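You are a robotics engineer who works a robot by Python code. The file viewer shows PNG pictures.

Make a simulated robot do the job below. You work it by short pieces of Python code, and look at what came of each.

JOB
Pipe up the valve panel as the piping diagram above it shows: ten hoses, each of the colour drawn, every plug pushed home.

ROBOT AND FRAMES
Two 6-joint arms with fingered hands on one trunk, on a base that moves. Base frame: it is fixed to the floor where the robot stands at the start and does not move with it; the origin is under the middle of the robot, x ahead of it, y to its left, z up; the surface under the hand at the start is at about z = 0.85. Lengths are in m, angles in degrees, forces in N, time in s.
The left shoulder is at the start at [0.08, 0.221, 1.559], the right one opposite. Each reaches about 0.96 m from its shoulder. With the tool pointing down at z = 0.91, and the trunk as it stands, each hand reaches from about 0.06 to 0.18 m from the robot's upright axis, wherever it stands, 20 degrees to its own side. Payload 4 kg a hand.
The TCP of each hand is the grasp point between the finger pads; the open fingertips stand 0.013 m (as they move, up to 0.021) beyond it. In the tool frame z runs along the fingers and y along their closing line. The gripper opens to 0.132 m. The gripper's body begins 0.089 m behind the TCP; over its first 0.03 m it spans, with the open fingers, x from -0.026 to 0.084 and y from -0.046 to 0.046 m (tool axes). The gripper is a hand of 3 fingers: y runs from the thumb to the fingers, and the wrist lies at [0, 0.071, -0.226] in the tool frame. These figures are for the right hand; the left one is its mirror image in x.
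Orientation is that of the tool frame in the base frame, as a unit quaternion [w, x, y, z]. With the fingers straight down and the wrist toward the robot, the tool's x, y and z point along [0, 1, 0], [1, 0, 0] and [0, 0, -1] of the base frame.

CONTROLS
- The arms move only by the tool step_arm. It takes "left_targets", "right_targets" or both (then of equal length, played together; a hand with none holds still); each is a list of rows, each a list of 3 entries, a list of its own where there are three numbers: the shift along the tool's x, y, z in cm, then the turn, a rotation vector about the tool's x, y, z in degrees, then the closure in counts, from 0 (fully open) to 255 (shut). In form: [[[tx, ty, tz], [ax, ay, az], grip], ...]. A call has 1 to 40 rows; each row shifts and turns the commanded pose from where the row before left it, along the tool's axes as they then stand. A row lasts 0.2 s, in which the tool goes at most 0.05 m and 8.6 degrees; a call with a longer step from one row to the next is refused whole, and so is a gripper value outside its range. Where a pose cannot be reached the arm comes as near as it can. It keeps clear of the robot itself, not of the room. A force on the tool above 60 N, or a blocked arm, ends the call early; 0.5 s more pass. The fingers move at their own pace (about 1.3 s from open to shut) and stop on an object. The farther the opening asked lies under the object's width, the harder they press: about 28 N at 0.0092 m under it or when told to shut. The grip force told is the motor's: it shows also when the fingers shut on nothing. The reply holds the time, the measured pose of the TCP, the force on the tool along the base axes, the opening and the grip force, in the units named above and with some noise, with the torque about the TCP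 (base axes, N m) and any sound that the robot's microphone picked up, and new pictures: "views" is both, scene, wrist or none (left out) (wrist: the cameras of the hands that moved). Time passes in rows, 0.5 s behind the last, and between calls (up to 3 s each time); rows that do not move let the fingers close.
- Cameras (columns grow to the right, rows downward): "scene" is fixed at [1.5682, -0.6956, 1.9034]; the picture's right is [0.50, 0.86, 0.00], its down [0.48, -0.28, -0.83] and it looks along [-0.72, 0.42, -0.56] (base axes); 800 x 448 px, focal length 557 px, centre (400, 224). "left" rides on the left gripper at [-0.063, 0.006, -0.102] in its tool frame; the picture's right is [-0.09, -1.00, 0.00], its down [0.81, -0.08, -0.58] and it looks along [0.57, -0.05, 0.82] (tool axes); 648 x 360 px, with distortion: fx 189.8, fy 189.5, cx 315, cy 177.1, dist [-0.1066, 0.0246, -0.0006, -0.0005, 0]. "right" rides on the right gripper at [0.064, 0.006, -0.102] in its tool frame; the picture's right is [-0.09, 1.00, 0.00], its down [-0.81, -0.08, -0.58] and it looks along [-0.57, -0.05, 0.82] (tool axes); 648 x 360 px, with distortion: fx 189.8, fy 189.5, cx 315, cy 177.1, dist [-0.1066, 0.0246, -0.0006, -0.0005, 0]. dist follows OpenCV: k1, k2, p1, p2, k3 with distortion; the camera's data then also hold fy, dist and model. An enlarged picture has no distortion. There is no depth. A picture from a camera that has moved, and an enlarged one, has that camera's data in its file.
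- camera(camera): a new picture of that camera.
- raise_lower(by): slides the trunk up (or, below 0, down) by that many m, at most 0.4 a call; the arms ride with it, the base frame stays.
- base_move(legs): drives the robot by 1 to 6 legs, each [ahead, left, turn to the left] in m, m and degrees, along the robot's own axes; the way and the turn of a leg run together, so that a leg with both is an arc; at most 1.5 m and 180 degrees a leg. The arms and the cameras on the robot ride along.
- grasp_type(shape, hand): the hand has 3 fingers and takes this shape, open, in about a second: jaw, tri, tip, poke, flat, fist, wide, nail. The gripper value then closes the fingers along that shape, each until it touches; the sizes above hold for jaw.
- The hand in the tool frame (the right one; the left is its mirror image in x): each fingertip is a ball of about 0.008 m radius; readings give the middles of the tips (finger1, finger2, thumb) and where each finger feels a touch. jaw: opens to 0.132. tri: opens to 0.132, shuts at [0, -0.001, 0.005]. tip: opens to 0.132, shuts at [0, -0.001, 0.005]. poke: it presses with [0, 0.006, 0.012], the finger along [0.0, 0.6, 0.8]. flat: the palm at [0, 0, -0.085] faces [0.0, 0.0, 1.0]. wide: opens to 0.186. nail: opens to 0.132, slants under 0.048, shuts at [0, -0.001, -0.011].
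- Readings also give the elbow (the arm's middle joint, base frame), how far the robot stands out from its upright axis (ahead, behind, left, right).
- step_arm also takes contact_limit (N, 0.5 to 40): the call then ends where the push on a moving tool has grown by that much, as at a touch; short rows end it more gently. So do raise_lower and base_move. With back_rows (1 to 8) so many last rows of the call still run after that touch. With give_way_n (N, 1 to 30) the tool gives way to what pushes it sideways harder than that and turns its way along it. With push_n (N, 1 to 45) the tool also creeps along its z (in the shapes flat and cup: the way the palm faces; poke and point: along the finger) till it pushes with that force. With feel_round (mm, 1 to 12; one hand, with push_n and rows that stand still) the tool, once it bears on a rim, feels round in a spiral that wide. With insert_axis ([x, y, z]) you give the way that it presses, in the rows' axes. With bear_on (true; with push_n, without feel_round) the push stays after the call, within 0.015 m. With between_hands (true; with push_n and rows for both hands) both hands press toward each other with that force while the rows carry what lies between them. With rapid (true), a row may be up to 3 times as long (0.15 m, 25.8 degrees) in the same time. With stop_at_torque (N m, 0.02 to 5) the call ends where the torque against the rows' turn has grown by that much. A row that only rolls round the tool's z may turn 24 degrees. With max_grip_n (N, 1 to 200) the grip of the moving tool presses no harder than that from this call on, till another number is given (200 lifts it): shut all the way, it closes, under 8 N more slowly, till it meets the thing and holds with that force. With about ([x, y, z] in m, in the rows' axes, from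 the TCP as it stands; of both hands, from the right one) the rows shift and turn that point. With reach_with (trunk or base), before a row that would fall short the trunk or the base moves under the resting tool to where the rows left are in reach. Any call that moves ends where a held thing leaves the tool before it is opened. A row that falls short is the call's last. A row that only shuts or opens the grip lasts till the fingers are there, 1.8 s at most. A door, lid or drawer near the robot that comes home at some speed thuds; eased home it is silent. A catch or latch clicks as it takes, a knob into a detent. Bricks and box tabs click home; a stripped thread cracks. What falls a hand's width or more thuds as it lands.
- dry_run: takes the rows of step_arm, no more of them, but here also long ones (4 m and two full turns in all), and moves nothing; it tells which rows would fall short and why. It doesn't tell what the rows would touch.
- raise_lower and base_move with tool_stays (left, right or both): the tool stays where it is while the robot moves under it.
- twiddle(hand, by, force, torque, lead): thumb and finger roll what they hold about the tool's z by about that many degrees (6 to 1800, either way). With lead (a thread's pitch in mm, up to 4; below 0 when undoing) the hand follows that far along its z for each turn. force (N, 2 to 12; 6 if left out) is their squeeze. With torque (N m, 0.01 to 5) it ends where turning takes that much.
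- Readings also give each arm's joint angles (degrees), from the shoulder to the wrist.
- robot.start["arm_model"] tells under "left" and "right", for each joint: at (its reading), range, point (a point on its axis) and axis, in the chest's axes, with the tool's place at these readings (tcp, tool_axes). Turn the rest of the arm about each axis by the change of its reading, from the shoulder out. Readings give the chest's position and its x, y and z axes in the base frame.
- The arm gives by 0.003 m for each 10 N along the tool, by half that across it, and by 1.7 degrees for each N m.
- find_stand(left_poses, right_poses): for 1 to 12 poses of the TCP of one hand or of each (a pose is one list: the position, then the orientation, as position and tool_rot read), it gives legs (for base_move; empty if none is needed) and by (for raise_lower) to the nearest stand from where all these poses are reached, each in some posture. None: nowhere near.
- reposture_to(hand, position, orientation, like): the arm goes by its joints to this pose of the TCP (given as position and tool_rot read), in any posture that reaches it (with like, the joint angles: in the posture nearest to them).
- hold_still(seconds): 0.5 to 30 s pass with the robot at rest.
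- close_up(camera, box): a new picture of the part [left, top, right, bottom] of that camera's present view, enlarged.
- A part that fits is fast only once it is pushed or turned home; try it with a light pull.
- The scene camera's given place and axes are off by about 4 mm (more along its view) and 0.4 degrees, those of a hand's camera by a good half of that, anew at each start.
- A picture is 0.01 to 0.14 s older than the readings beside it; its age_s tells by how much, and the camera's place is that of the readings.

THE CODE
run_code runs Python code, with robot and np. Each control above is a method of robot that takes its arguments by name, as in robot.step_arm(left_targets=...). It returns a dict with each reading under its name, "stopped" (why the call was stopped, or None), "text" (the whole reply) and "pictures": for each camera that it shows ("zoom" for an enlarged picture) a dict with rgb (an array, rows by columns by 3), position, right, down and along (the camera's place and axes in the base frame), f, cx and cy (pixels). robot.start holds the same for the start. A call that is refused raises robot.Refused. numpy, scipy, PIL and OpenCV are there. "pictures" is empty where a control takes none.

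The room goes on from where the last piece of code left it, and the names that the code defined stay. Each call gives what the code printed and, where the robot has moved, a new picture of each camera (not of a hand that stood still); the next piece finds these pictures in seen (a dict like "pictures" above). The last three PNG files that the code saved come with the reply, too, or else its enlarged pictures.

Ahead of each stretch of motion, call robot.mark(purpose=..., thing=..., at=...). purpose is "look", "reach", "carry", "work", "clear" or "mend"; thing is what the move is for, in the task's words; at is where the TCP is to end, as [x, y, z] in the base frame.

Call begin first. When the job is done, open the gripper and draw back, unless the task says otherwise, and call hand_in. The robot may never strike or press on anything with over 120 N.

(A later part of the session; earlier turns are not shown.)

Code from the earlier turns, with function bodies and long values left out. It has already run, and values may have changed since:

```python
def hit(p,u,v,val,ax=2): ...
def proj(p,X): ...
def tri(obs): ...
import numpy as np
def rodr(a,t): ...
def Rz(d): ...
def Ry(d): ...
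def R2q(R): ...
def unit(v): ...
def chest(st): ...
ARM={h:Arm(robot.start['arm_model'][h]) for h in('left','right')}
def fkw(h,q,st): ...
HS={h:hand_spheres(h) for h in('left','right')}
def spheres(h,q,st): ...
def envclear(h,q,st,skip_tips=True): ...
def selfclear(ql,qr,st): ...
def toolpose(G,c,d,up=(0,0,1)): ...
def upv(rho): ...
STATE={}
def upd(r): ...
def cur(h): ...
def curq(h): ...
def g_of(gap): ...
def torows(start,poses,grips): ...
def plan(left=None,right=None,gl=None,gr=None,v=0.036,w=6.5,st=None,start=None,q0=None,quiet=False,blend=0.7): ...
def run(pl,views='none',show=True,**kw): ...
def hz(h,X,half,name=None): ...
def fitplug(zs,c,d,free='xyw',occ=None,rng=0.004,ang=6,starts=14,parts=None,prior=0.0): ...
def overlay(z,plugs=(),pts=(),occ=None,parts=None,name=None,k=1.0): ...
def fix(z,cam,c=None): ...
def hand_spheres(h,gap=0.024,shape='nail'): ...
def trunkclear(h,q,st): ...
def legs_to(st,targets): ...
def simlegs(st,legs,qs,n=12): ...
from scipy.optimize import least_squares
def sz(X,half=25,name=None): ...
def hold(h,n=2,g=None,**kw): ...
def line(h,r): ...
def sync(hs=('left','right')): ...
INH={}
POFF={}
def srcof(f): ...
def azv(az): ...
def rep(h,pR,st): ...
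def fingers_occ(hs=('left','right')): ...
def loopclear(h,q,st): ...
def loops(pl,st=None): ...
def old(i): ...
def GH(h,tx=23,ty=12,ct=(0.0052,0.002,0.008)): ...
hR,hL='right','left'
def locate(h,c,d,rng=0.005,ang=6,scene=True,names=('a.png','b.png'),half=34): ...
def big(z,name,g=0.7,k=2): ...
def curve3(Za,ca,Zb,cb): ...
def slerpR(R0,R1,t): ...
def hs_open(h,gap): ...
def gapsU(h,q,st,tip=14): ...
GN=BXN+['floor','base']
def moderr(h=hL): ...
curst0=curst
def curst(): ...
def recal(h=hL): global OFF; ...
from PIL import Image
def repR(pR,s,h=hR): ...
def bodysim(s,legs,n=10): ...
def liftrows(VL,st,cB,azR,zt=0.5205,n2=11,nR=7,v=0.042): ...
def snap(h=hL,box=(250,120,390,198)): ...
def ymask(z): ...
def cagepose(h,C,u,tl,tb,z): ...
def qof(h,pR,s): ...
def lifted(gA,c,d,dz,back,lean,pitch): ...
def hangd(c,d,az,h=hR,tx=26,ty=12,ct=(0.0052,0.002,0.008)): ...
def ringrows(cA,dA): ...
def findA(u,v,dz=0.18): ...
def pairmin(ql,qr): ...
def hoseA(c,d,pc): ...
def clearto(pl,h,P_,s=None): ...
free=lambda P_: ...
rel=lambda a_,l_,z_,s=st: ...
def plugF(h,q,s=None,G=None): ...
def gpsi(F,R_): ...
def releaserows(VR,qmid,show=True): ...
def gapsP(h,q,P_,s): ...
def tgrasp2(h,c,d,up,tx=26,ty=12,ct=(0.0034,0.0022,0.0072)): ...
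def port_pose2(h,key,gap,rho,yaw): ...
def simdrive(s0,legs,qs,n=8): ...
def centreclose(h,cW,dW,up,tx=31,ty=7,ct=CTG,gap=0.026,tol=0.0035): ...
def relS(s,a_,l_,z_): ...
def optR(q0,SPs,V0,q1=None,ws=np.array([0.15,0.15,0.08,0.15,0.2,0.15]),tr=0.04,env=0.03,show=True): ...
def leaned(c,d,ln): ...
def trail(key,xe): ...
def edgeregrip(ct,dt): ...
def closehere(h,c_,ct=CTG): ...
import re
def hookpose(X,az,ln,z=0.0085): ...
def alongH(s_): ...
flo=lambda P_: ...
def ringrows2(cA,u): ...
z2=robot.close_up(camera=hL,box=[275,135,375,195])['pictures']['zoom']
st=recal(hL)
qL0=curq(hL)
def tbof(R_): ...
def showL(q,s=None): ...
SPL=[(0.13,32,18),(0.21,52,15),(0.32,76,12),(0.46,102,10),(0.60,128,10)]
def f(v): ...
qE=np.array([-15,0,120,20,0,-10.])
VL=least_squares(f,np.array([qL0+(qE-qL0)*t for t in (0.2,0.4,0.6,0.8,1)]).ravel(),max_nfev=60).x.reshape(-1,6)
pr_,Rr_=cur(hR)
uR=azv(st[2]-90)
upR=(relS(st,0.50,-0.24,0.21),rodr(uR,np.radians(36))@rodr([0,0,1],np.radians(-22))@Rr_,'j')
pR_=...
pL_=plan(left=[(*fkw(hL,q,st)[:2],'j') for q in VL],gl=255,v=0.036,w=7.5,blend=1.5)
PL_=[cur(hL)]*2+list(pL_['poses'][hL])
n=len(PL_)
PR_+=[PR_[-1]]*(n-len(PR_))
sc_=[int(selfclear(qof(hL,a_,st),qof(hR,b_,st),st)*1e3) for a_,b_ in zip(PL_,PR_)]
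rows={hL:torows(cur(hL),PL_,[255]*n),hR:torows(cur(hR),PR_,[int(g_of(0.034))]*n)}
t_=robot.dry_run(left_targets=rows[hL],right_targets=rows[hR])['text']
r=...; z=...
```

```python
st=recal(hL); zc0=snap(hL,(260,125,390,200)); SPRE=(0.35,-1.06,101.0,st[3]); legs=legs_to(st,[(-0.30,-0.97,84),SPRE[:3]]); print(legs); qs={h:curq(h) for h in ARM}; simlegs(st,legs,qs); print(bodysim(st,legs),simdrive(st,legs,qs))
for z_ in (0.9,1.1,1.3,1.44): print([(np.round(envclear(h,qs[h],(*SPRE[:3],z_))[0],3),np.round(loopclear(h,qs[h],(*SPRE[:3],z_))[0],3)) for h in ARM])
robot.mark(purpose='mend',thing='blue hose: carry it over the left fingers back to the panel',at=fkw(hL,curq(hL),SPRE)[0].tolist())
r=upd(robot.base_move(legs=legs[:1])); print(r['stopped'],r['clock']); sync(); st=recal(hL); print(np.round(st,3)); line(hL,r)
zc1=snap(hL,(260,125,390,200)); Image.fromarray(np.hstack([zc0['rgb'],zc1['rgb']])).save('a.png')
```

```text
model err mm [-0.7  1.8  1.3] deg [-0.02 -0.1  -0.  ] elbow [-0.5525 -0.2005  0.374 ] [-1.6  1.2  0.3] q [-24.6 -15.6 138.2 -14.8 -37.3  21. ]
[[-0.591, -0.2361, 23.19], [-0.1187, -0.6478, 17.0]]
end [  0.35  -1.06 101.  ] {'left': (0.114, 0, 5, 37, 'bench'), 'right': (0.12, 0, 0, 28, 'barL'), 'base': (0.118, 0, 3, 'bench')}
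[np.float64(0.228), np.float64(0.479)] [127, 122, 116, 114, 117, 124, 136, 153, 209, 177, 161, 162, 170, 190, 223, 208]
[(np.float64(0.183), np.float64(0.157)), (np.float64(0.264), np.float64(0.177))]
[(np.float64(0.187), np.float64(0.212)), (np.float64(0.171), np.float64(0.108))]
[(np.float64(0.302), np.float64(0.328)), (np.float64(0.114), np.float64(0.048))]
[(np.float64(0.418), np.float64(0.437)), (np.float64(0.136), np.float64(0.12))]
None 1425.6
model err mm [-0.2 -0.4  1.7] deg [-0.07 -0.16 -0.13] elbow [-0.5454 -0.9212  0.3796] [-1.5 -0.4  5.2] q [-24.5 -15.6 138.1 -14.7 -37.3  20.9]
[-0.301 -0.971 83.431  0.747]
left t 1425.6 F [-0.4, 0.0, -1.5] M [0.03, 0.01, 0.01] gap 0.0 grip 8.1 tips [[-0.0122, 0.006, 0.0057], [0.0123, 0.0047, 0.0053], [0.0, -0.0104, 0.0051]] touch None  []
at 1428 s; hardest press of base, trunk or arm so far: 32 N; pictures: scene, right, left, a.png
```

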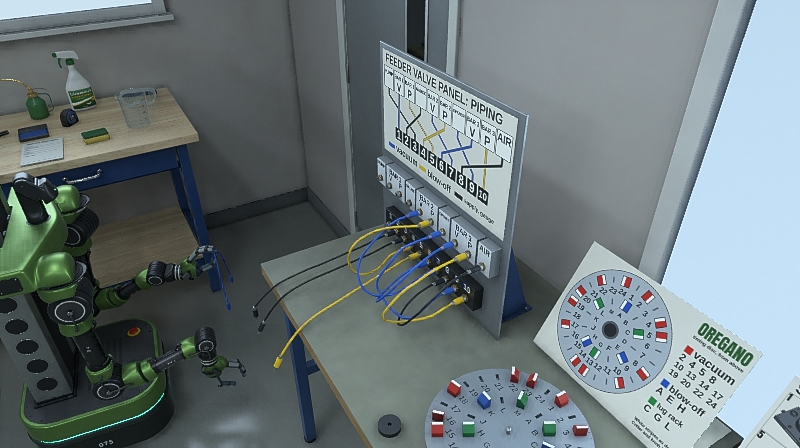

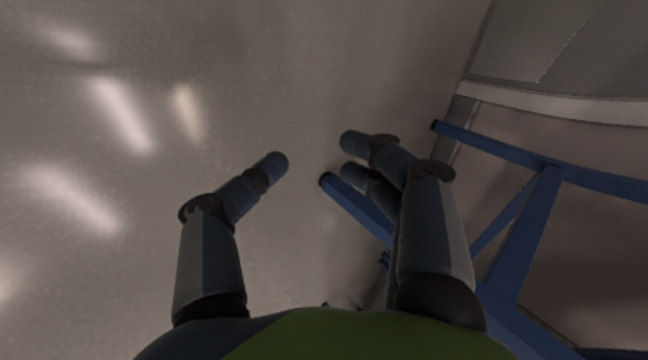

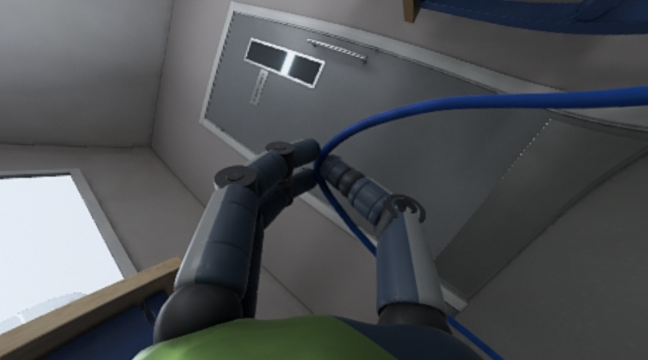

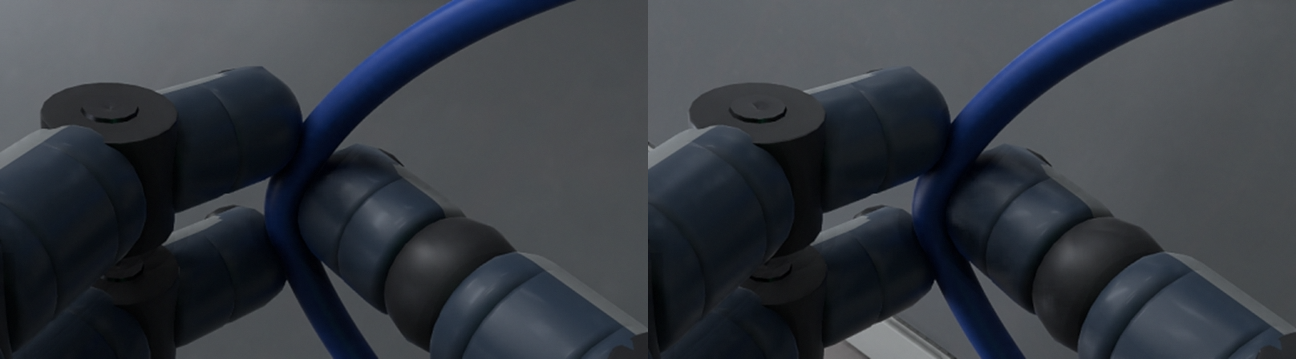

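```python
legs=legs_to(st,[SPRE[:3]]); print(legs,simdrive(st,legs,qs))
r=upd(robot.base_move(legs=legs)); print(r['stopped'],r['clock']); assert not r['stopped']; sync(); st=recal(hL); print(np.round(st,3))
robot.mark(purpose='mend',thing='blue hose: bring it up to table height',at=(cur(hL)[0]+[0,0,0.67]).tolist())
r=upd(robot.raise_lower(by=0.4)); print(r['stopped'],r['clock']); assert not r['stopped']
r=upd(robot.raise_lower(by=round(float(1.42-curst0()[3]),3))); print(r['stopped'],r['clock']); sync(); OFF=np.zeros(3); st=recal(hR); print(np.round(st,3)); moderr(hL)
zc1=snap(hL,(260,125,390,200)); Image.fromarray(np.hstack([zc0['rgb'],zc1['rgb']])).save('a.png'); z=sz(cur(hL)[0]+[0.03,0,-0.12],75,'b.png')
```

```text
[[-0.1146, -0.6493, 17.57]] [209, 179, 163, 164, 172, 191, 224, 207]
None 1434.7
model err mm [-4.4  0.2 -1.5] deg [ 0.06 -0.11 -0.11] elbow [ 0.1047 -1.0872  0.3761] [-1.5  0.7 -1.3] q [-24.5 -15.6 138.1 -14.8 -37.3  21. ]
[  0.349  -1.065 100.137   0.747]
None 1441.6
None 1446.0
model err mm [-1.2  3.8 -2.3] deg [-0.08 -0.09 -0.05] elbow [ 0.5507 -0.9431  1.0441] [-2.9  3.6 -0.5] q [   1.1   -5.   112.1   -6.2 -110.5  -10.1]
[  0.35   -1.066 100.12    1.419]
model err mm [-1.1  2.   0.4] deg [-0.07 -0.13  0.01] elbow [ 0.0995 -1.0871  1.0488] [-2.9  1.3  1. ] q [-24.5 -15.7 138.1 -14.7 -37.1  20.9]
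at 1447 s; hardest press of base, trunk or arm so far: 32 N; pictures: scene, right, left, a.png, b.png
```

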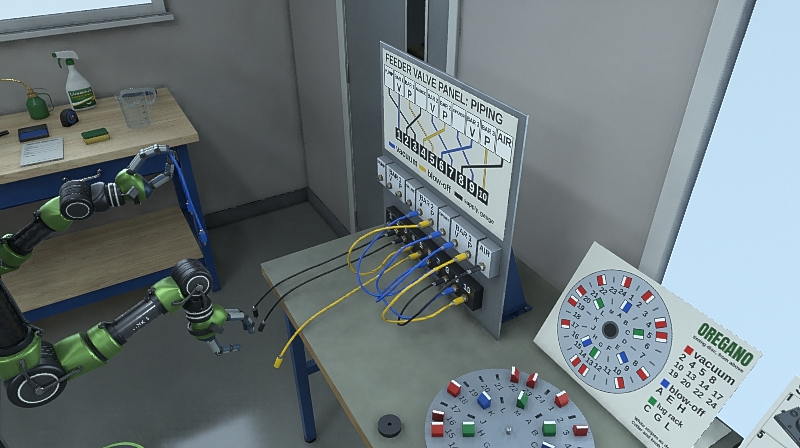

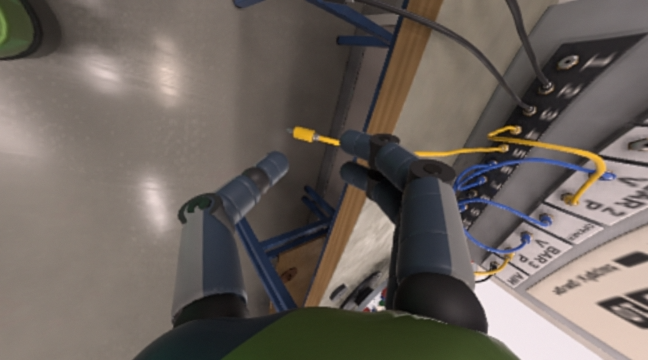

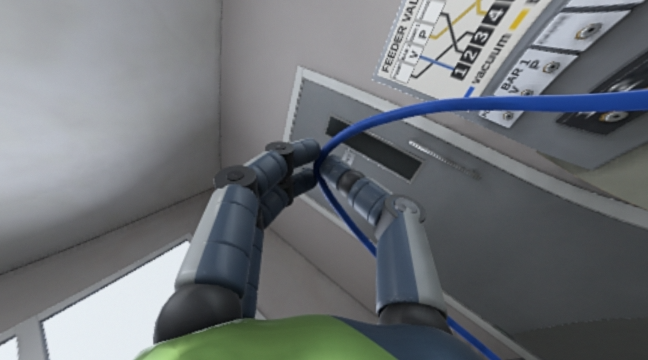

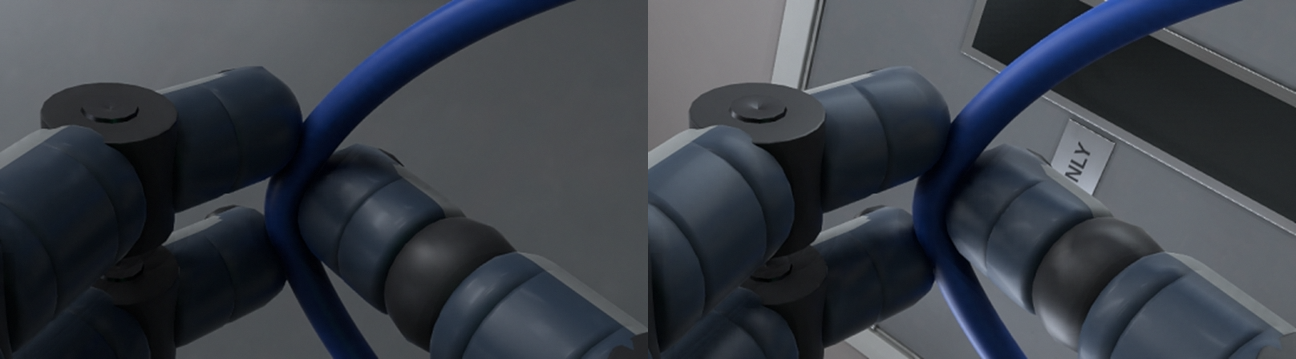

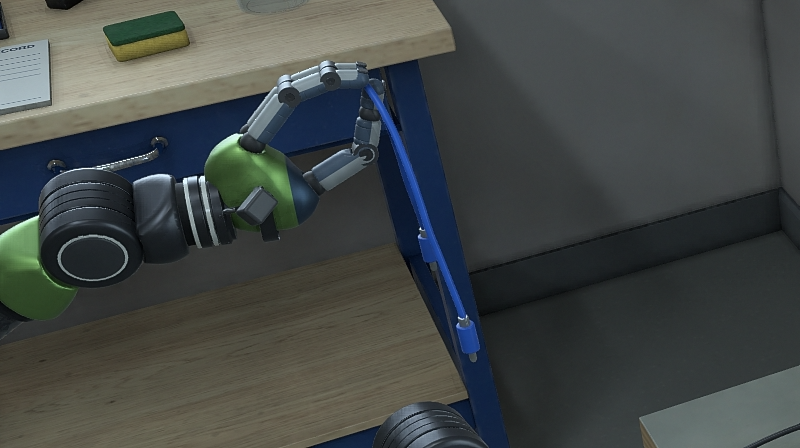

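```python
zb=fix(z,'scene'); pL,RL=cur(hL); ring=pL+RL@np.array([0,-0.001,0.005]); pl_=fix(robot.camera(camera=hL)['pictures'][hL],hL)
def ray(P_,u,v): a=hit(P_,u,v,0.0,2); b_=hit(P_,u,v,3.0,2); d=unit(b_-a); return d*np.sign(d@np.array(P_['along']))
# near leg in both pictures
dS=ray(zb,468,335); o=np.array(zb['position'])
for t in np.arange(1.40,1.62,0.03): x_=o+dS*t; print(round(t,2),(x_-ring).round(3),np.round(proj(pl_,x_)))
zs=fix(sz(o+dS*1.5,14),'scene')
for t in (1.44,1.5,1.56):
    f_=fitplug([zs],o+dS*t,unit([0.1,0,-1]),'xyzwp',rng=0.01,ang=14,starts=25); print(t,(f_[0]-ring).round(3),f_[1].round(2),round(f_[2],2))
overlay(zs,[f_[:2]],name='a.png')
cs=curve3 if False else None
for u,v in ((400,112),(470,104),(540,102),(640,103)):
    d=ray(pl_,u,v); o2=np.array(pl_['position']); best=None
    for s_ in np.arange(0.05,0.3,0.002):
        x_=o2+d*s_; uv=np.array(proj(zb,x_)); C2=np.array([(368,88),(385,118),(403,160),(420,205),(440,255),(462,315)]); tt=np.linspace(0,1,20)[:,None]; Pp=np.vstack([a*(1-tt)+b_*tt for a,b_ in zip(C2[:-1],C2[1:])]); e=np.linalg.norm(Pp-uv,axis=1).min()
        if best is None or e<best[0]: best=(e,x_)
    print((u,v),round(best[0],1),(best[1]-ring).round(3))
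```

```text
Traceback (most recent call last):
  File "code3", line 15, in hit
    o,d=ray(p,u,v); return o+d*(val-o[ax])/d[ax]
        ~~~^^^^^^^
  File "code673", line 2, in ray
    def ray(P_,u,v): a=hit(P_,u,v,0.0,2); b_=hit(P_,u,v,3.0,2); d=unit(b_-a); return d*np.sign(d@np.array(P_['along']))
                       ~~~^^^^^^^^^^^^^^
  File "code3", line 15, in hit
    o,d=ray(p,u,v); return o+d*(val-o[ax])/d[ax]
        ~~~^^^^^^^
  File "code673", line 2, in ray
    def ray(P_,u,v): a=hit(P_,u,v,0.0,2); b_=hit(P_,u,v,3.0,2); d=unit(b_-a); return d*np.sign(d@np.array(P_['along']))
                       ~~~^^^^^^^^^^^^^^
RecursionError: maximum recursion depth exceeded
at 1447 s; hardest press of base, trunk or arm so far: 32 N; pictures: none, as the robot has not moved
```

```python
src_=''.join(old(i)+'\n' for i in range(1,673)); ms=[m.start() for m in re.finditer(r'(?m)^def ray\(',src_)]; print(len(ms)); t=src_[ms[-1]:]; t=t[:re.search(r'\n(?=[^\s])',t).start()]; print(t); exec(t)
o,dS=ray(zb,468,335); dS=unit(dS)
for t in np.arange(1.40,1.62,0.04): x_=o+dS*t; print(round(t,2),(x_-ring).round(3))
zs=fix(sz(o+dS*1.5,14),'scene')
for u,v in ((400,112),(470,104),(540,102),(640,103)):
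    o2,d=ray(pl_,u,v); d=unit(d); best=None; C2=np.array([(368,88),(385,118),(403,160),(420,205),(440,255),(462,315)]); tt=np.linspace(0,1,20)[:,None]; Pp=np.vstack([a*(1-tt)+b_*tt for a,b_ in zip(C2[:-1],C2[1:])])
    for s_ in np.arange(0.05,0.3,0.002):
        x_=o2+d*s_; uv=np.array(proj(zb,x_)); e=np.linalg.norm(Pp-uv,axis=1).min()
        if best is None or e<best[0]: best=(e,x_)
    print((u,v),round(best[0],1),(best[1]-ring).round(3))
```

```text
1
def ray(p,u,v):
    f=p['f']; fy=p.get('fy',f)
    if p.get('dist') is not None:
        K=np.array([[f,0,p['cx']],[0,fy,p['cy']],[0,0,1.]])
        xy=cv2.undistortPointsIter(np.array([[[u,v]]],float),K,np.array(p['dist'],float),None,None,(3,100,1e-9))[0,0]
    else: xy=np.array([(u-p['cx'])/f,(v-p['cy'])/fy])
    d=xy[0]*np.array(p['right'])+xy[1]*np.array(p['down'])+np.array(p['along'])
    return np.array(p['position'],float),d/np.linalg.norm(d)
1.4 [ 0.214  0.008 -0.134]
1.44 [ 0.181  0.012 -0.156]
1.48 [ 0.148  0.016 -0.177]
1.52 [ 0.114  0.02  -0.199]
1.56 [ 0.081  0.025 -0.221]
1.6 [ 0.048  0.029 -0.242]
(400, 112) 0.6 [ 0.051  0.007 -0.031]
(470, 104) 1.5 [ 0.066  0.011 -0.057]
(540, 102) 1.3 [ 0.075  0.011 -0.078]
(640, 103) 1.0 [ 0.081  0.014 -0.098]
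at 1447 s; hardest press of base, trunk or arm so far: 32 N; pictures: 2575_zoom.png
```

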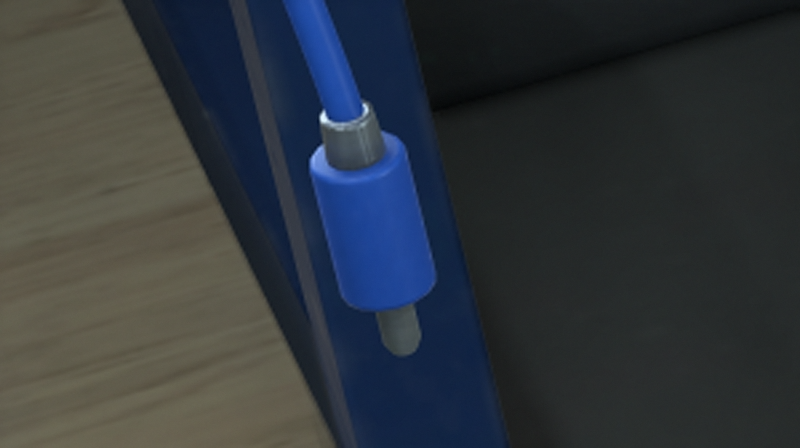

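```python
f_=fitplug([zs],o+dS*1.537,unit([0.0,0,-1]),'xyzwp',rng=0.004,ang=16,starts=30); print((f_[0]-ring).round(3),f_[1].round(2),round(f_[2],2)); overlay(zs,[f_[:2]],name='a.png')
offB,dB=f_[0]-ring,f_[1]; uA=unit(np.r_[-RL[:2,0],0]); print('u az',np.degrees(np.arctan2(uA[1],uA[0])),tbof(RL))
HS[hR]=hand_spheres(hR,0.034,'jaw'); HS[hL]=hand_spheres(hL,0.003,'jaw')
for a_,l_,z_,tl,tb,yw in ((0.50,0.07,1.01,10,76,0),(0.50,0.07,1.01,15,60,0),(0.50,0.07,1.01,20,45,0),(0.50,0.07,1.01,10,76,-15),(0.50,0.07,1.01,15,60,-15),(0.52,0.07,1.05,10,85,-15)):
    Ry=rodr([0,0,1],np.radians(yw)); P_=cagepose(hL,relS(st,a_,l_,0),Ry@uA,tl,tb,z_); ql=qof(hL,P_,st); c_=P_[0]+Ry@offB; d_=Ry@dB
    if ql is None: print('none'); continue
    print((a_,l_,z_,tl,tb,yw),ql.round().astype(int).tolist(),round(trunkclear(hL,ql,st),3),'plug',c_.round(2))
    for az in (105,120,135,150):
        g_=hangd(c_,d_,az); qg=qof(hR,g_,st); print('     ',az,rep(hR,g_,st),pairmin(ql,qg) if qg is not None else None,round(loopclear(hR,qg,st)[0],3) if qg is not None else None)
```

```text
[ 0.1    0.022 -0.21 ] [-0.02  0.01 -1.  ] 0.72
u az -4.979414542980925 (np.float64(126.16266013708407), np.float64(8.609899012565064))
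Traceback (most recent call last):
  File "code675", line 5, in <module>
    Ry=rodr([0,0,1],np.radians(yw)); P_=cagepose(hL,relS(st,a_,l_,0),Ry@uA,tl,tb,z_); ql=qof(hL,P_,st); c_=P_[0]+Ry@offB; d_=Ry@dB
                                                                                         ~~~^^^^^^^^^^
  File "code551", line 10, in qof
    def qof(h,pR,s): a=aik(h,pR[0],pR[1],s); return a[0] if a else None
                       ~~~^^^^^^^^^^^^^^^^^
  File "code14", line 4, in aik
    a=ARM[h]; c,C=chest(st); p=C.T@(np.array(p)-c); R=C.T@R
                  ~~~~~^^^^
TypeError: 'numpy.ndarray' object is not callable
at 1447 s; hardest press of base, trunk or arm so far: 32 N; pictures: a.png
```

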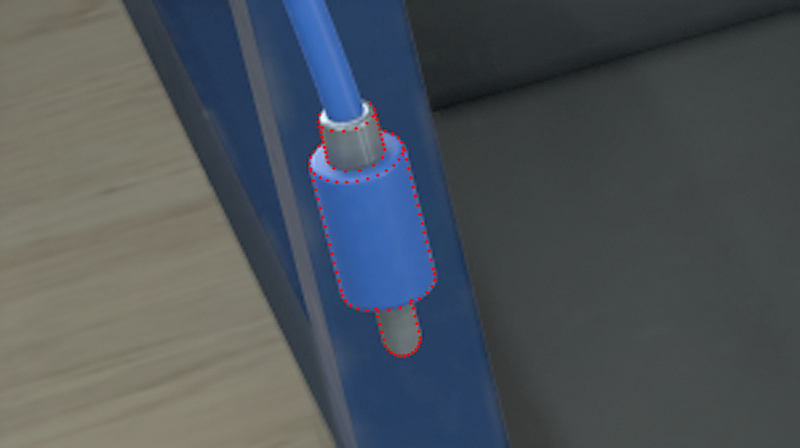

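```python
src_=''.join(old(i)+'\n' for i in range(1,673))
names=set(re.findall(r'(?m)^def (\w+)\(',src_))|set(re.findall(r'(?m)(?:^|; )(\w+)=lambda',src_))
print([(n_,type(globals().get(n_)).__name__) for n_ in sorted(names) if not callable(globals().get(n_))])
print(type(chest))
ms=[m.start() for m in re.finditer(r'(?m)^def chest\(',src_)]; t=src_[ms[-1]:]; print(t[:400])
```

```text
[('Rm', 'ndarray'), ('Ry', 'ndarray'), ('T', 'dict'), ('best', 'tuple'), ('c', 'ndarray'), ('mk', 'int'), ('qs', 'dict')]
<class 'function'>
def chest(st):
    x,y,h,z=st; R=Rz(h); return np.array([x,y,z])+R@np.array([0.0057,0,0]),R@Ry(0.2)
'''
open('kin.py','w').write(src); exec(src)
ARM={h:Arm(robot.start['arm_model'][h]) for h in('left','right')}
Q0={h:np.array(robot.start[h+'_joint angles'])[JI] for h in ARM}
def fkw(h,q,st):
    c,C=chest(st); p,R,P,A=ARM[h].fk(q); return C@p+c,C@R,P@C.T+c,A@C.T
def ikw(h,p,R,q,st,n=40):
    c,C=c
at 1447 s; hardest press of base, trunk or arm so far: 32 N; pictures: none, as the robot has not moved
```

```python
m_=[l for l in src_.split('\n') if l.startswith('def Ry(')]; print(m_); exec(m_[-1]); print(Ry(90).round(2))
import types
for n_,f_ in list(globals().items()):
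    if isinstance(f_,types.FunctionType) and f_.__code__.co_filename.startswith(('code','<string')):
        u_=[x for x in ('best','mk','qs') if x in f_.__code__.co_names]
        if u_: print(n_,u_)
for a_,l_,z_,tl,tb,yw in ((0.50,0.07,1.01,10,76,0),(0.50,0.07,1.01,15,60,0),(0.50,0.07,1.01,20,45,0),(0.50,0.07,1.01,10,76,-15),(0.50,0.07,1.01,15,60,-15),(0.52,0.07,1.05,10,85,-15)):
    Rw=rodr([0,0,1],np.radians(yw)); P_=cagepose(hL,relS(st,a_,l_,0),Rw@uA,tl,tb,z_); ql=qof(hL,P_,st); c_=P_[0]+Rw@offB; d_=Rw@dB
    if ql is None: print('none'); continue
    print((a_,l_,z_,tl,tb,yw),ql.round().astype(int).tolist(),round(trunkclear(hL,ql,st),3),'plug',c_.round(2))
    for az in (105,120,135,150):
        g_=hangd(c_,d_,az); qg=qof(hR,g_,st); print('     ',az,rep(hR,g_,st),pairmin(ql,qg) if qg is not None else None,round(loopclear(hR,qg,st)[0],3) if qg is not None else None)
```

```text
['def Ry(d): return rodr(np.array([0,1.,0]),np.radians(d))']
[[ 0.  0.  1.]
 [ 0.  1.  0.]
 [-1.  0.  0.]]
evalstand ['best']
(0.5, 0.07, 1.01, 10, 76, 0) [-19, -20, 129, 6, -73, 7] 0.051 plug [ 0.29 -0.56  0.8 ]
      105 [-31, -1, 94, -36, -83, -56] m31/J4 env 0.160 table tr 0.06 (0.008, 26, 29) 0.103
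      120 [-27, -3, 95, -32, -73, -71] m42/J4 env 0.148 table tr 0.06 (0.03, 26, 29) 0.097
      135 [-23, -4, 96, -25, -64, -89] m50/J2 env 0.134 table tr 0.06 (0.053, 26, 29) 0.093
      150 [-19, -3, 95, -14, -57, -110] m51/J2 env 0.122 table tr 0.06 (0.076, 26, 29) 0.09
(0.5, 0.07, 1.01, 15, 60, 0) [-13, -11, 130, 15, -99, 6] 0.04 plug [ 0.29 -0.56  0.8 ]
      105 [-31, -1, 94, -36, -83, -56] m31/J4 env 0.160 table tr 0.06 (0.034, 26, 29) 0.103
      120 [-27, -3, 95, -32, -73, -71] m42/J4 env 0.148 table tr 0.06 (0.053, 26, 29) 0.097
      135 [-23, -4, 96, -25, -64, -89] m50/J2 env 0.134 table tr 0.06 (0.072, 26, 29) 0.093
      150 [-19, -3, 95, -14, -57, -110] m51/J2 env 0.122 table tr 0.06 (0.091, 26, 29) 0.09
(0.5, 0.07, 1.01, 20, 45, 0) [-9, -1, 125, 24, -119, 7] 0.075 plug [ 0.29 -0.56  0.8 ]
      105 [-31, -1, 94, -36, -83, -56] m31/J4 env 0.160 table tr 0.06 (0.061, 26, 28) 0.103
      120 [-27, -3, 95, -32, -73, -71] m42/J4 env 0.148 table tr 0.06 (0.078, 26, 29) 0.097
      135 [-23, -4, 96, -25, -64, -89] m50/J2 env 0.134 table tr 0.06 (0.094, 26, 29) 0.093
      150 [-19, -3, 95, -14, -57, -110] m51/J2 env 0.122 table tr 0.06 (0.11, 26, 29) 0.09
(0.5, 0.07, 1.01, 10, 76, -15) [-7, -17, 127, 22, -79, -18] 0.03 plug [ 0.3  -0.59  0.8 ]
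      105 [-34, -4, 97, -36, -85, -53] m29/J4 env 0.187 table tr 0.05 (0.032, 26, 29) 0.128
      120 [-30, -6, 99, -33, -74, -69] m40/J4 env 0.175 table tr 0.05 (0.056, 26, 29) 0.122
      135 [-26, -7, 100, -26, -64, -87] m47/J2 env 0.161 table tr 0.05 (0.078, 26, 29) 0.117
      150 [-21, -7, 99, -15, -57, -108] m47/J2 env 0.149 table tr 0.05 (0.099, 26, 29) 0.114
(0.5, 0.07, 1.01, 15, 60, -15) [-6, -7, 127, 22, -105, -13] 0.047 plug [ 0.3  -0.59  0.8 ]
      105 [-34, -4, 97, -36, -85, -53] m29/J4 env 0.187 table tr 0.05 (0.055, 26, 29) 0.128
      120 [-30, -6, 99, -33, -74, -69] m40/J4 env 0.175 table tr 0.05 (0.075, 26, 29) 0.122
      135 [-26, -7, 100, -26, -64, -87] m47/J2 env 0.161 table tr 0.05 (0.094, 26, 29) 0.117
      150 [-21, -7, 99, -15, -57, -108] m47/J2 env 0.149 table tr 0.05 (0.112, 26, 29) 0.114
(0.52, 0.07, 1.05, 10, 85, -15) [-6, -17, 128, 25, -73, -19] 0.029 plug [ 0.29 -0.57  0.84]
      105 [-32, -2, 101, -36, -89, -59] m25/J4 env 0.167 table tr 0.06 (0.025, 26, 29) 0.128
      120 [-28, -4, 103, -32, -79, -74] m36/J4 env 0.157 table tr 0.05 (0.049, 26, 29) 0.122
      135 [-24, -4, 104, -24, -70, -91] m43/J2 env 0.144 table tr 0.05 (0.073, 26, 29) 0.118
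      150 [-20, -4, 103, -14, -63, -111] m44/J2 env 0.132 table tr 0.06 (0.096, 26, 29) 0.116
at 1447 s; hardest press of base, trunk or arm so far: 32 N; pictures: none, as the robot has not moved
```

```python
P_=cagepose(hL,relS(st,0.50,0.07,0),uA,10,76,1.01); ql=qof(hL,P_,st); cU=P_[0]+(ring-pL)*0+offB; dU=dB; azH=138
g_=hangd(cU,dU,azH); pre=(g_[0]+0.058*g_[1][:,0]-0.024*g_[1][:,2],g_[1],'j'); qp=qof(hR,pre,st); qr0=curq(hR); pm,Rm=fkw(hR,(qr0+qp)/2,st)[:2]
pL_=plan(left=[(*P_,'j')],gl=255,v=0.026,w=5.5,blend=1.5); pR_=plan(right=[(pm+[0.015,-0.015,0.0],Rm,'j'),pre],gr=g_of(0.036),v=0.024,w=7,blend=1.5)
PL_=list(pL_['poses'][hL]); PR_=[cur(hR)]*3+list(pR_['poses'][hR]); n=max(len(PL_),len(PR_)); PL_+=[PL_[-1]]*(n-len(PL_)); PR_+=[PR_[-1]]*(n-len(PR_))
sc_=[int(selfclear(qof(hL,a_,st),qof(hR,b_,st),st)*1e3) for a_,b_ in zip(PL_,PR_)]; print(n,sc_); loops(pR_)
HA0=np.array([(0,0,0),(0.051,0.007,-0.031),(0.066,0.011,-0.057),(0.081,0.014,-0.098),(0.092,0.018,-0.14),(0.1,0.02,-0.18),(0.1,0.022,-0.21),(0.1,0.022,-0.237)])
hc=[int(((np.linalg.norm(spheres(hR,qof(hR,b_,st),st)[0][:,None]-(a_[0]+HA0)[None],axis=2)-spheres(hR,qof(hR,b_,st),st)[1][:,None]).min()-0.006)*1e3) for a_,b_ in zip(PL_,PR_)]; print(hc)
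rows={hL:torows(cur(hL),PL_,[255]*n),hR:torows(cur(hR),PR_,[int(g_of(0.036))]*n)}; t_=robot.dry_run(left_targets=rows[hL],right_targets=rows[hR])['text']; print(t_[:60])
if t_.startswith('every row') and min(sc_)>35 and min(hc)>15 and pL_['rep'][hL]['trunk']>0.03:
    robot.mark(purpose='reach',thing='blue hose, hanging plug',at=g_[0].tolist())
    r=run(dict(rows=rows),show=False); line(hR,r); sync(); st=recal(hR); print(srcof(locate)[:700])
```

```text
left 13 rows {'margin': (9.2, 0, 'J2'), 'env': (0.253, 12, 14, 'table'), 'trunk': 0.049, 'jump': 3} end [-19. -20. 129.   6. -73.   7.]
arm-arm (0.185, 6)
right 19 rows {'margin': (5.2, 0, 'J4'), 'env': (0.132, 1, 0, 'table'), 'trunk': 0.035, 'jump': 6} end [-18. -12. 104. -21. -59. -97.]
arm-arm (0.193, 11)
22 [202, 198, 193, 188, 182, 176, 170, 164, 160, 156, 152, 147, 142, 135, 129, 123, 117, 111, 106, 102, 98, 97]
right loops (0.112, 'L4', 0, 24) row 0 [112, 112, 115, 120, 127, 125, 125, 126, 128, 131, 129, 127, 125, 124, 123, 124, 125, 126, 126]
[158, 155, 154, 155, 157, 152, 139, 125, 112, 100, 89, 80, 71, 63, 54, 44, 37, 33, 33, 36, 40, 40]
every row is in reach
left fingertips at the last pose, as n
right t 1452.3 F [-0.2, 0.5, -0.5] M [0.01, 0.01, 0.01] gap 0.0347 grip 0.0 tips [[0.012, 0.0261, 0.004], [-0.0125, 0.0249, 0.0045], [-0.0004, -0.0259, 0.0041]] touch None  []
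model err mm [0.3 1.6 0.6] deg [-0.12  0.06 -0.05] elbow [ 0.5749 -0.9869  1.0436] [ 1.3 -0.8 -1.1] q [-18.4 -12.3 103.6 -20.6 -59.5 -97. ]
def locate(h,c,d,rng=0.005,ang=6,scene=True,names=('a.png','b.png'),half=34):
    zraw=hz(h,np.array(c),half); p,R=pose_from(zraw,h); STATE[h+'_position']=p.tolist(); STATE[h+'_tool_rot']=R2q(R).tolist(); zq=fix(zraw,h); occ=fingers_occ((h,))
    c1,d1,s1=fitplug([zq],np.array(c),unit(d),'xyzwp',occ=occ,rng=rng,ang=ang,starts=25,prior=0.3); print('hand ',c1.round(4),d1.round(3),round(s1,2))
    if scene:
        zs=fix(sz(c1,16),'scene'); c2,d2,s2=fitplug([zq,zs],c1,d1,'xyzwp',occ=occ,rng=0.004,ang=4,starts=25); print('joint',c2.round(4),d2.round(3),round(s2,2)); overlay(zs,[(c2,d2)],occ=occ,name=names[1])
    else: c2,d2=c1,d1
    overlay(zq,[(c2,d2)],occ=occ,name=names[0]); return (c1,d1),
at 1454 s; hardest press of base, trunk or arm so far: 32 N; pictures: scene, right, left
```

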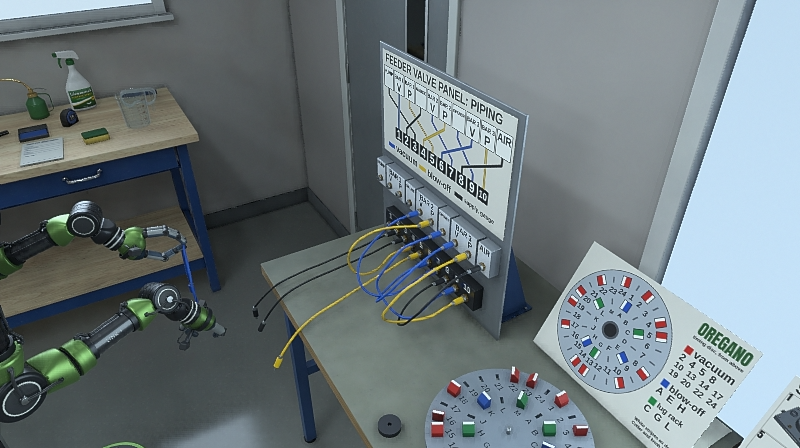

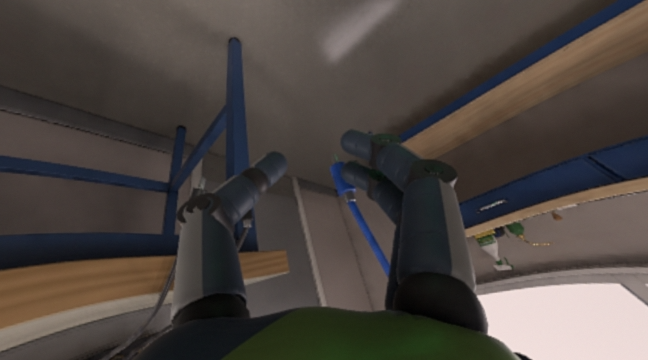

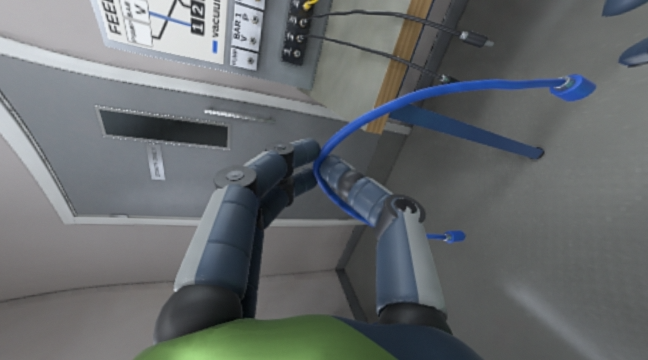

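```python
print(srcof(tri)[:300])
pr=fix(seen['right'],hR); pl_=fix(seen['left'],hL); o1,d1=ray(pr,341,178); o2,d2=ray(pl_,573,87)
tt_=np.linalg.lstsq(np.stack([d1,-d2],1),o2-o1,rcond=None)[0]; X1,X2=o1+d1*tt_[0],o2+d2*tt_[1]; print(X1,X2,cU)
zR=hz(hR,(X1+X2)/2,28); zL=hz(hL,(X1+X2)/2,28); zRf,zLf=fix(zR,hR),fix(zL,hL); occ=fingers_occ((hR,))
cU,dU,sU=fitplug([zRf,zLf],(X1+X2)/2,dB,'xyzwp',occ=occ,rng=0.006,ang=20,starts=40); print(cU,dU,sU); overlay(zRf,[(cU,dU)],occ=occ,name='a.png'); overlay(zLf,[(cU,dU)],name='b.png')
p,R=cur(hR); print('in tool',(R.T@(cU-p)*1e3).round(1),(R.T@dU).round(2))
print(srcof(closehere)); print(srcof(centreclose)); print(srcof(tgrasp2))
```

```text
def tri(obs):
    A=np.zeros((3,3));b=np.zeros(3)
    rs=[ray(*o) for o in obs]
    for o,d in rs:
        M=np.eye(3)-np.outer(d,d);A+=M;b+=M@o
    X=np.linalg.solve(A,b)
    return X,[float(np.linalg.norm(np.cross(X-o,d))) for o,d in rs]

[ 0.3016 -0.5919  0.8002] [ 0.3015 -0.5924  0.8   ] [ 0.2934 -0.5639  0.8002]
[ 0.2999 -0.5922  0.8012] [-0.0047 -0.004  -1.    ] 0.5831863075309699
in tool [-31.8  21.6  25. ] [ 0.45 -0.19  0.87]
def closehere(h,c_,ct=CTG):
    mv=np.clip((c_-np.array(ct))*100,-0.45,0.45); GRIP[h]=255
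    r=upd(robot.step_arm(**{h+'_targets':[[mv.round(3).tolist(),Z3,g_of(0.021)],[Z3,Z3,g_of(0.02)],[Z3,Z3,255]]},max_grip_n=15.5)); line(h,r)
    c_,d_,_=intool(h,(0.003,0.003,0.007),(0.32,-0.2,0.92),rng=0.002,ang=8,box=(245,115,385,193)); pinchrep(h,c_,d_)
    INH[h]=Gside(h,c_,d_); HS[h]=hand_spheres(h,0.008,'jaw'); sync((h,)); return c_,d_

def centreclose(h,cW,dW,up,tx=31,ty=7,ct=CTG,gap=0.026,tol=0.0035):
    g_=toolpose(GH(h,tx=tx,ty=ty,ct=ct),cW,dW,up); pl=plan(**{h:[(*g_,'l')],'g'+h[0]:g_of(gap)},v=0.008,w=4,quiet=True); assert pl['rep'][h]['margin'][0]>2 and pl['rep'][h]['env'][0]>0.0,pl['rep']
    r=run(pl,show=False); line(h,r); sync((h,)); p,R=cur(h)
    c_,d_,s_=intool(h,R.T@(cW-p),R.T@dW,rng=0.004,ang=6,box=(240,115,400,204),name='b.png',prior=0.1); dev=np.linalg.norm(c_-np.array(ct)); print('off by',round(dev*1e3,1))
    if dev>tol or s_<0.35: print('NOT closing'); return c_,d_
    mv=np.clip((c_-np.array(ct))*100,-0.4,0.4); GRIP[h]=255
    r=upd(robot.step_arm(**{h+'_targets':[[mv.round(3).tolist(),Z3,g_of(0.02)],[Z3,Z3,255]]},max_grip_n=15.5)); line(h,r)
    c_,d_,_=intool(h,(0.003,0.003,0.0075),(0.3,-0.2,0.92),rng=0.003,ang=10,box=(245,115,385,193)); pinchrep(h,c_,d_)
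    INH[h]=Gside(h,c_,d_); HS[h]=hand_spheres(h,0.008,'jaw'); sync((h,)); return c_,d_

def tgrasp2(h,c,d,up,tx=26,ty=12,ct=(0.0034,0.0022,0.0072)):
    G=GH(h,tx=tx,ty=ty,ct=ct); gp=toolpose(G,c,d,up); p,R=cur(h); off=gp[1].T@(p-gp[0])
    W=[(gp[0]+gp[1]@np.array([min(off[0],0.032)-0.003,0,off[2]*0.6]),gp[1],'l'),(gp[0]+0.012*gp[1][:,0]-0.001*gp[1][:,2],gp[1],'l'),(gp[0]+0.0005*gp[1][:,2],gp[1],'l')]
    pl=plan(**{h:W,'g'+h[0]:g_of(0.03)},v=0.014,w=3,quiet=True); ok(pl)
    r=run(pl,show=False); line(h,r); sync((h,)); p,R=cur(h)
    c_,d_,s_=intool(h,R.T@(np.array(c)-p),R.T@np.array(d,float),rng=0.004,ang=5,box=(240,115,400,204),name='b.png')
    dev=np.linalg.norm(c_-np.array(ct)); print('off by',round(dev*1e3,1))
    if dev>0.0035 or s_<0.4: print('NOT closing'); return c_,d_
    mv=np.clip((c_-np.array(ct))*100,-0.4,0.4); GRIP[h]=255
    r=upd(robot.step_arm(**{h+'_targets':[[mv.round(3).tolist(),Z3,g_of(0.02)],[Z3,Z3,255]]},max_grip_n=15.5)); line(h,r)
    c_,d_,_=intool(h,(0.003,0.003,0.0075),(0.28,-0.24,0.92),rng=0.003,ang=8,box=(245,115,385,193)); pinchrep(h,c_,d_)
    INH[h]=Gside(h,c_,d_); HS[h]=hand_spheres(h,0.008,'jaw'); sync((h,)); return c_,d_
at 1454 s; hardest press of base, trunk or arm so far: 32 N; pictures: a.png, b.png
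```

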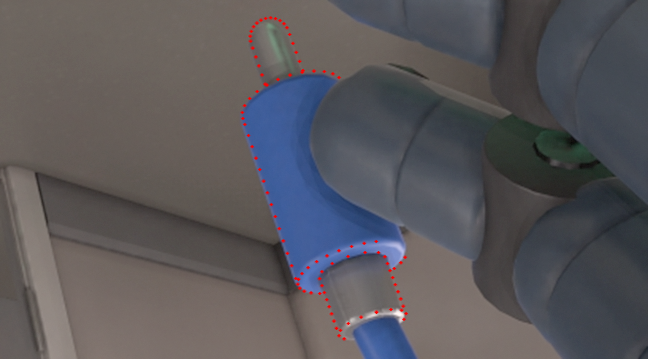

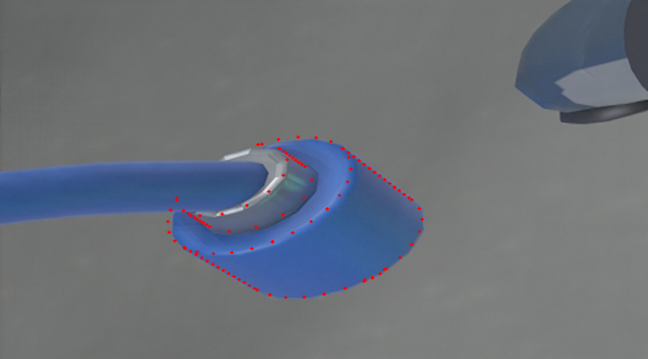

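```python
st=curst(); key='L0'; POFF[key]=np.array([0.0003,0,0.0005]); rho=60; g_=hangd(cU,dU,azH,ct=(0.0034,0.0022,0.0072)); qg=qof(hR,g_,st); Gn=GH(hR,tx=20,ty=15); INH[hR]=Gn; HS[hR]=hand_spheres(hR,0.008,'jaw')
midP=toolpose(Gn,relS(st,0.578,-0.033,0.972),(0,1,0),upv(rho)); qmid=qof(hR,midP,st); print(qg.round(),qmid.round(),rep(hR,midP,st))
cs=np.array([(0.43,-0.565,0.815),(0.395,-0.58,0.805),(0.375,-0.585,0.81),(0.375,-0.57,0.84),(0.385,-0.54,0.885),(0.40,-0.51,0.935)])+[-0.147,-0.022,0]; psis=[45,20,0,-25,-45,-56]; tl_=[18,22,26,35,52,72]
def f(v):
    V=v.reshape(6,6); o=[]
    for q,c,ps,t in zip(V,cs,psis,tl_):
        c_,F,R_=plugF(hR,q); a_,b_,_=gpsi(F,R_); o+=[(c_-np.array(c))*400,[(a_-ps)*0.15,(b_-t)*0.3,min(trunkclear(hR,q,st)-0.045,0)*1e3],np.minimum(ARM[hR].margin(q)-8,0)*3]
    o.append((np.diff(np.vstack([qg,V,qmid]),axis=0)*np.array([0.2,0.2,0.1,0.2,0.25,0.2])).ravel()); return np.concatenate(o)
VR=least_squares(f,np.array([qg+(qmid-qg)*t for t in np.arange(1,7)/7]).ravel(),max_nfev=40).x.reshape(6,6)
for q in [qg]+list(VR)+[qmid]:
    c_,F,R_=plugF(hR,q); a_,b_,gt=gpsi(F,R_); e=-unit(np.r_[F[:2,0],0]); print(c_.round(3),'d',F[:,0].round(2),'psi',round(a_),'tilt',round(b_),'hose at',(c_+e*0.125)[:2].round(2),q.round().astype(int).tolist(),round(trunkclear(hR,q,st),3),round(loopclear(hR,q,st)[0],3))
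def releaserows2(VR,qmid,show=True):
    HS[hR]=hand_spheres(hR,0.008,'jaw'); HS[hL]=hs_open(hL,0.09)
    pL,RL=cur(hL); low=(*cagepose(hL,(0.112,-0.578),uA,25,40,0.80),'j'); RW=low[1]
    p1=plan(left=[(pL*0.5+low[0]*0.5+[-0.025,0.01,0.01],slerpR(RL,RW,0.5),'j'),low],right=[(*fkw(hR,VR[0],st)[:2],'j')],gl=255,gr=255,v=0.03,w=6,blend=1.2,quiet=not show)
    park=(relS(st,0.47,0.36,0.98),RW,'j')
    p2=plan(left=[(low[0]-0.05*RW[:,2]+[-0.03,0,0],RW,'j'),park],start=p1['end'],q0={h:p1['QQ'][h][-1] for h in ARM},gl=0,v=0.036,w=6,blend=1.2,quiet=not show)
    p3=plan(right=[(*fkw(hR,q,st)[:2],'j') for q in list(VR[1:])+[qmid]],start=p1['end'],q0={h:p1['QQ'][h][-1] for h in ARM},gr=255,v=0.04,w=8.0,blend=1.5,quiet=True)
    PL_=list(p1['poses'][hL]); GL=[255]*len(PL_); GL[-1]=g_of(0.09); PR_=list(p1['poses'][hR])
    a_=list(p2['poses'][hL]); b_=[PR_[-1]]*3+list(p3['poses'][hR]); n=max(len(a_),len(b_)); PL_+=a_+[a_[-1]]*(n-len(a_)); GL+=[g_of(0.09)]*6+[g_of(0.03)]*(n-6); PR_+=b_+[b_[-1]]*(n-len(b_))
    if show: print(len(PL_),[int(selfclear(qof(hL,x_,st),qof(hR,y_,st),st)*1e3) for x_,y_ in zip(PL_,PR_)],p3['rep'],[round(qof(hL,x_,st)[4]) for x_ in PL_[:22]])
    return {hL:torows(cur(hL),PL_,[int(g) for g in GL]),hR:torows(cur(hR),PR_,[255]*len(PR_))}
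_sv=(STATE['right_position'],STATE['right_tool_rot']); STATE['right_position']=g_[0].tolist(); STATE['right_tool_rot']=R2q(g_[1]).tolist()
try: rows=releaserows2(VR,qmid)
finally: STATE['right_position'],STATE['right_tool_rot']=_sv
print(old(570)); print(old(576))
```

```text
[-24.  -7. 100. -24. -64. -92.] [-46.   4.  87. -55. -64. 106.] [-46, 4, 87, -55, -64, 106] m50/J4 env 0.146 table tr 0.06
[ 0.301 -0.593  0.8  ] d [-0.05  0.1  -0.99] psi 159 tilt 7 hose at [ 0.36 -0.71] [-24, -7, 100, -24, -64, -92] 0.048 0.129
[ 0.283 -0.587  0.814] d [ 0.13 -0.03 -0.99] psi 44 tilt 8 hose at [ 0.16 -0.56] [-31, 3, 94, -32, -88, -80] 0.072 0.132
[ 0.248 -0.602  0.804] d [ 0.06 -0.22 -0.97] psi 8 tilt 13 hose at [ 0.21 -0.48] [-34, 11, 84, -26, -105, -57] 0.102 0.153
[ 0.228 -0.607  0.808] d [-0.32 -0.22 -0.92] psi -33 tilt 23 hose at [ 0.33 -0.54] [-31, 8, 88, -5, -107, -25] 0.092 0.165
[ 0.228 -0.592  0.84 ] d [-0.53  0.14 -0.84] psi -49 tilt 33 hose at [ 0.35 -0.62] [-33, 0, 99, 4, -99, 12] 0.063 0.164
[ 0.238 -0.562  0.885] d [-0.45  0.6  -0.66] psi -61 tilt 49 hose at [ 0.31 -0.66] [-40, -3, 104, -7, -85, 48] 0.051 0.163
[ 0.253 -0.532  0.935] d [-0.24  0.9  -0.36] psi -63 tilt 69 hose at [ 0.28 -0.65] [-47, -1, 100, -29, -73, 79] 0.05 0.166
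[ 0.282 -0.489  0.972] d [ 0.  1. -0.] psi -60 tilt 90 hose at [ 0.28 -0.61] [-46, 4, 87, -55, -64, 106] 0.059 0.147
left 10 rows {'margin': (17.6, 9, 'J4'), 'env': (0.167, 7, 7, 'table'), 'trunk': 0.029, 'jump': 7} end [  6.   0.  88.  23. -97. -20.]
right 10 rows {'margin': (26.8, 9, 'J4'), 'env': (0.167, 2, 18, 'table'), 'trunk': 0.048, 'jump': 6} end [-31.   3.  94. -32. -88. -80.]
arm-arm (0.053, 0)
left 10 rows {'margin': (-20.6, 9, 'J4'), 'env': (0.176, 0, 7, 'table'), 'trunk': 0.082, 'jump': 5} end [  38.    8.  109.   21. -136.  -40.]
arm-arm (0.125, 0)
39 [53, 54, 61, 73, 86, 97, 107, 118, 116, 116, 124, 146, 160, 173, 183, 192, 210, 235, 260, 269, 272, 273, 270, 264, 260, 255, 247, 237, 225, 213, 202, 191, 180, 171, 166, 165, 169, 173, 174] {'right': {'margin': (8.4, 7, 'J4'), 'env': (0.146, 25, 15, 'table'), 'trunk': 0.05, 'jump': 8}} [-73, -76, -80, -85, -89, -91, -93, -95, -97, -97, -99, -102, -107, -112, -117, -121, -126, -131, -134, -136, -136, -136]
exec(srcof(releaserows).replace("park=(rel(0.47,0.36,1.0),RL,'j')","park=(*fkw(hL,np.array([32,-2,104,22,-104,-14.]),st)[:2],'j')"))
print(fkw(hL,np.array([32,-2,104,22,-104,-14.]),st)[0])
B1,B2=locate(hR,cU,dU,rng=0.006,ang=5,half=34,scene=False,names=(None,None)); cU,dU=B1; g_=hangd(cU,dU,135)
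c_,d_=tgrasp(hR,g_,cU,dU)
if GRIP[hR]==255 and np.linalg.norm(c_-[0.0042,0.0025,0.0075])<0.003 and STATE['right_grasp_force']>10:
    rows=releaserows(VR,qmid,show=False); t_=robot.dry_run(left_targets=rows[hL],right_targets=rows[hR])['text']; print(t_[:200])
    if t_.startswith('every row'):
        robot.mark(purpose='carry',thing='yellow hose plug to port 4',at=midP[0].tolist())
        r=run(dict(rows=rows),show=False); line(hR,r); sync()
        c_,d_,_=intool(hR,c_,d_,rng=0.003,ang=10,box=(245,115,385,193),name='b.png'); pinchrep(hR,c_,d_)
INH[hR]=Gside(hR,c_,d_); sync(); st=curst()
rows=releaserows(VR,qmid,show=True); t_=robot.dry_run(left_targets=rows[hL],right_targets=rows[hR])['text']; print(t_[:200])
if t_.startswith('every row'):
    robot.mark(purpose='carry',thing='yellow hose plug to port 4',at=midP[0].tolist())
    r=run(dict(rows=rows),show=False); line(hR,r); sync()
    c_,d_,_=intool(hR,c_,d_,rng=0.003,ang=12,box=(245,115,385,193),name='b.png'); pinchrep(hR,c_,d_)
at 1454 s; hardest press of base, trunk or arm so far: 32 N; pictures: none, as the robot has not moved
```

```python
exec(srcof(releaserows2).replace("park=(relS(st,0.47,0.36,0.98),RW,'j')","park=(*fkw(hL,np.array([32,-2,104,22,-104,-14.]),st)[:2],'j')").replace("[-0.025,0.01,0.01]","[-0.025,0.028,0.01]"))
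HS[hR]=hand_spheres(hR,0.03,'jaw')
ctR,dtR=tgrasp2(hR,cU,dU,-azv(azH),ct=(0.003,0.0022,0.0068))
```

```text
right t 1455.3 F [-1.1, 0.6, 0.5] M [0.01, -0.01, -0.03] gap 0.0304 grip 0.0 tips [[0.0114, 0.0231, 0.0054], [-0.0121, 0.0229, 0.0047], [0.0005, -0.0244, 0.0032]] touch None  []
right in tool [2.9 1.4 6.8] dir [ 0.426 -0.189  0.885] score 0.7
off by 0.8
right t 1456.9 F [0.5, 0.2, -0.8] M [0.03, -0.02, 0.01] gap 0.0068 grip 15.4 tips [[0.0124, 0.013, 0.0058], [-0.0121, 0.0064, 0.0024], [0.0004, -0.0089, 0.0028]] touch [[0.0086, 0.0082, 0.0046], [-0.0059, 0.008, -0.001], [0.0027, -0.0046, 0.0036]]  []
right in tool [2.8 4.  5.5] dir [ 0.309 -0.291  0.905] score 0.66
f1 axial 0.6 radial [ 9.4  9.2 -0.3] 13.2
f2 axial -8.1 radial [-12.4   0.1   4.2] 13.1
th axial 0.6 radial [ -2.5 -12.7  -3.2] 13.4
at 1457 s; hardest press of base, trunk or arm so far: 32 N; pictures: scene, right, b.png, a.png
```

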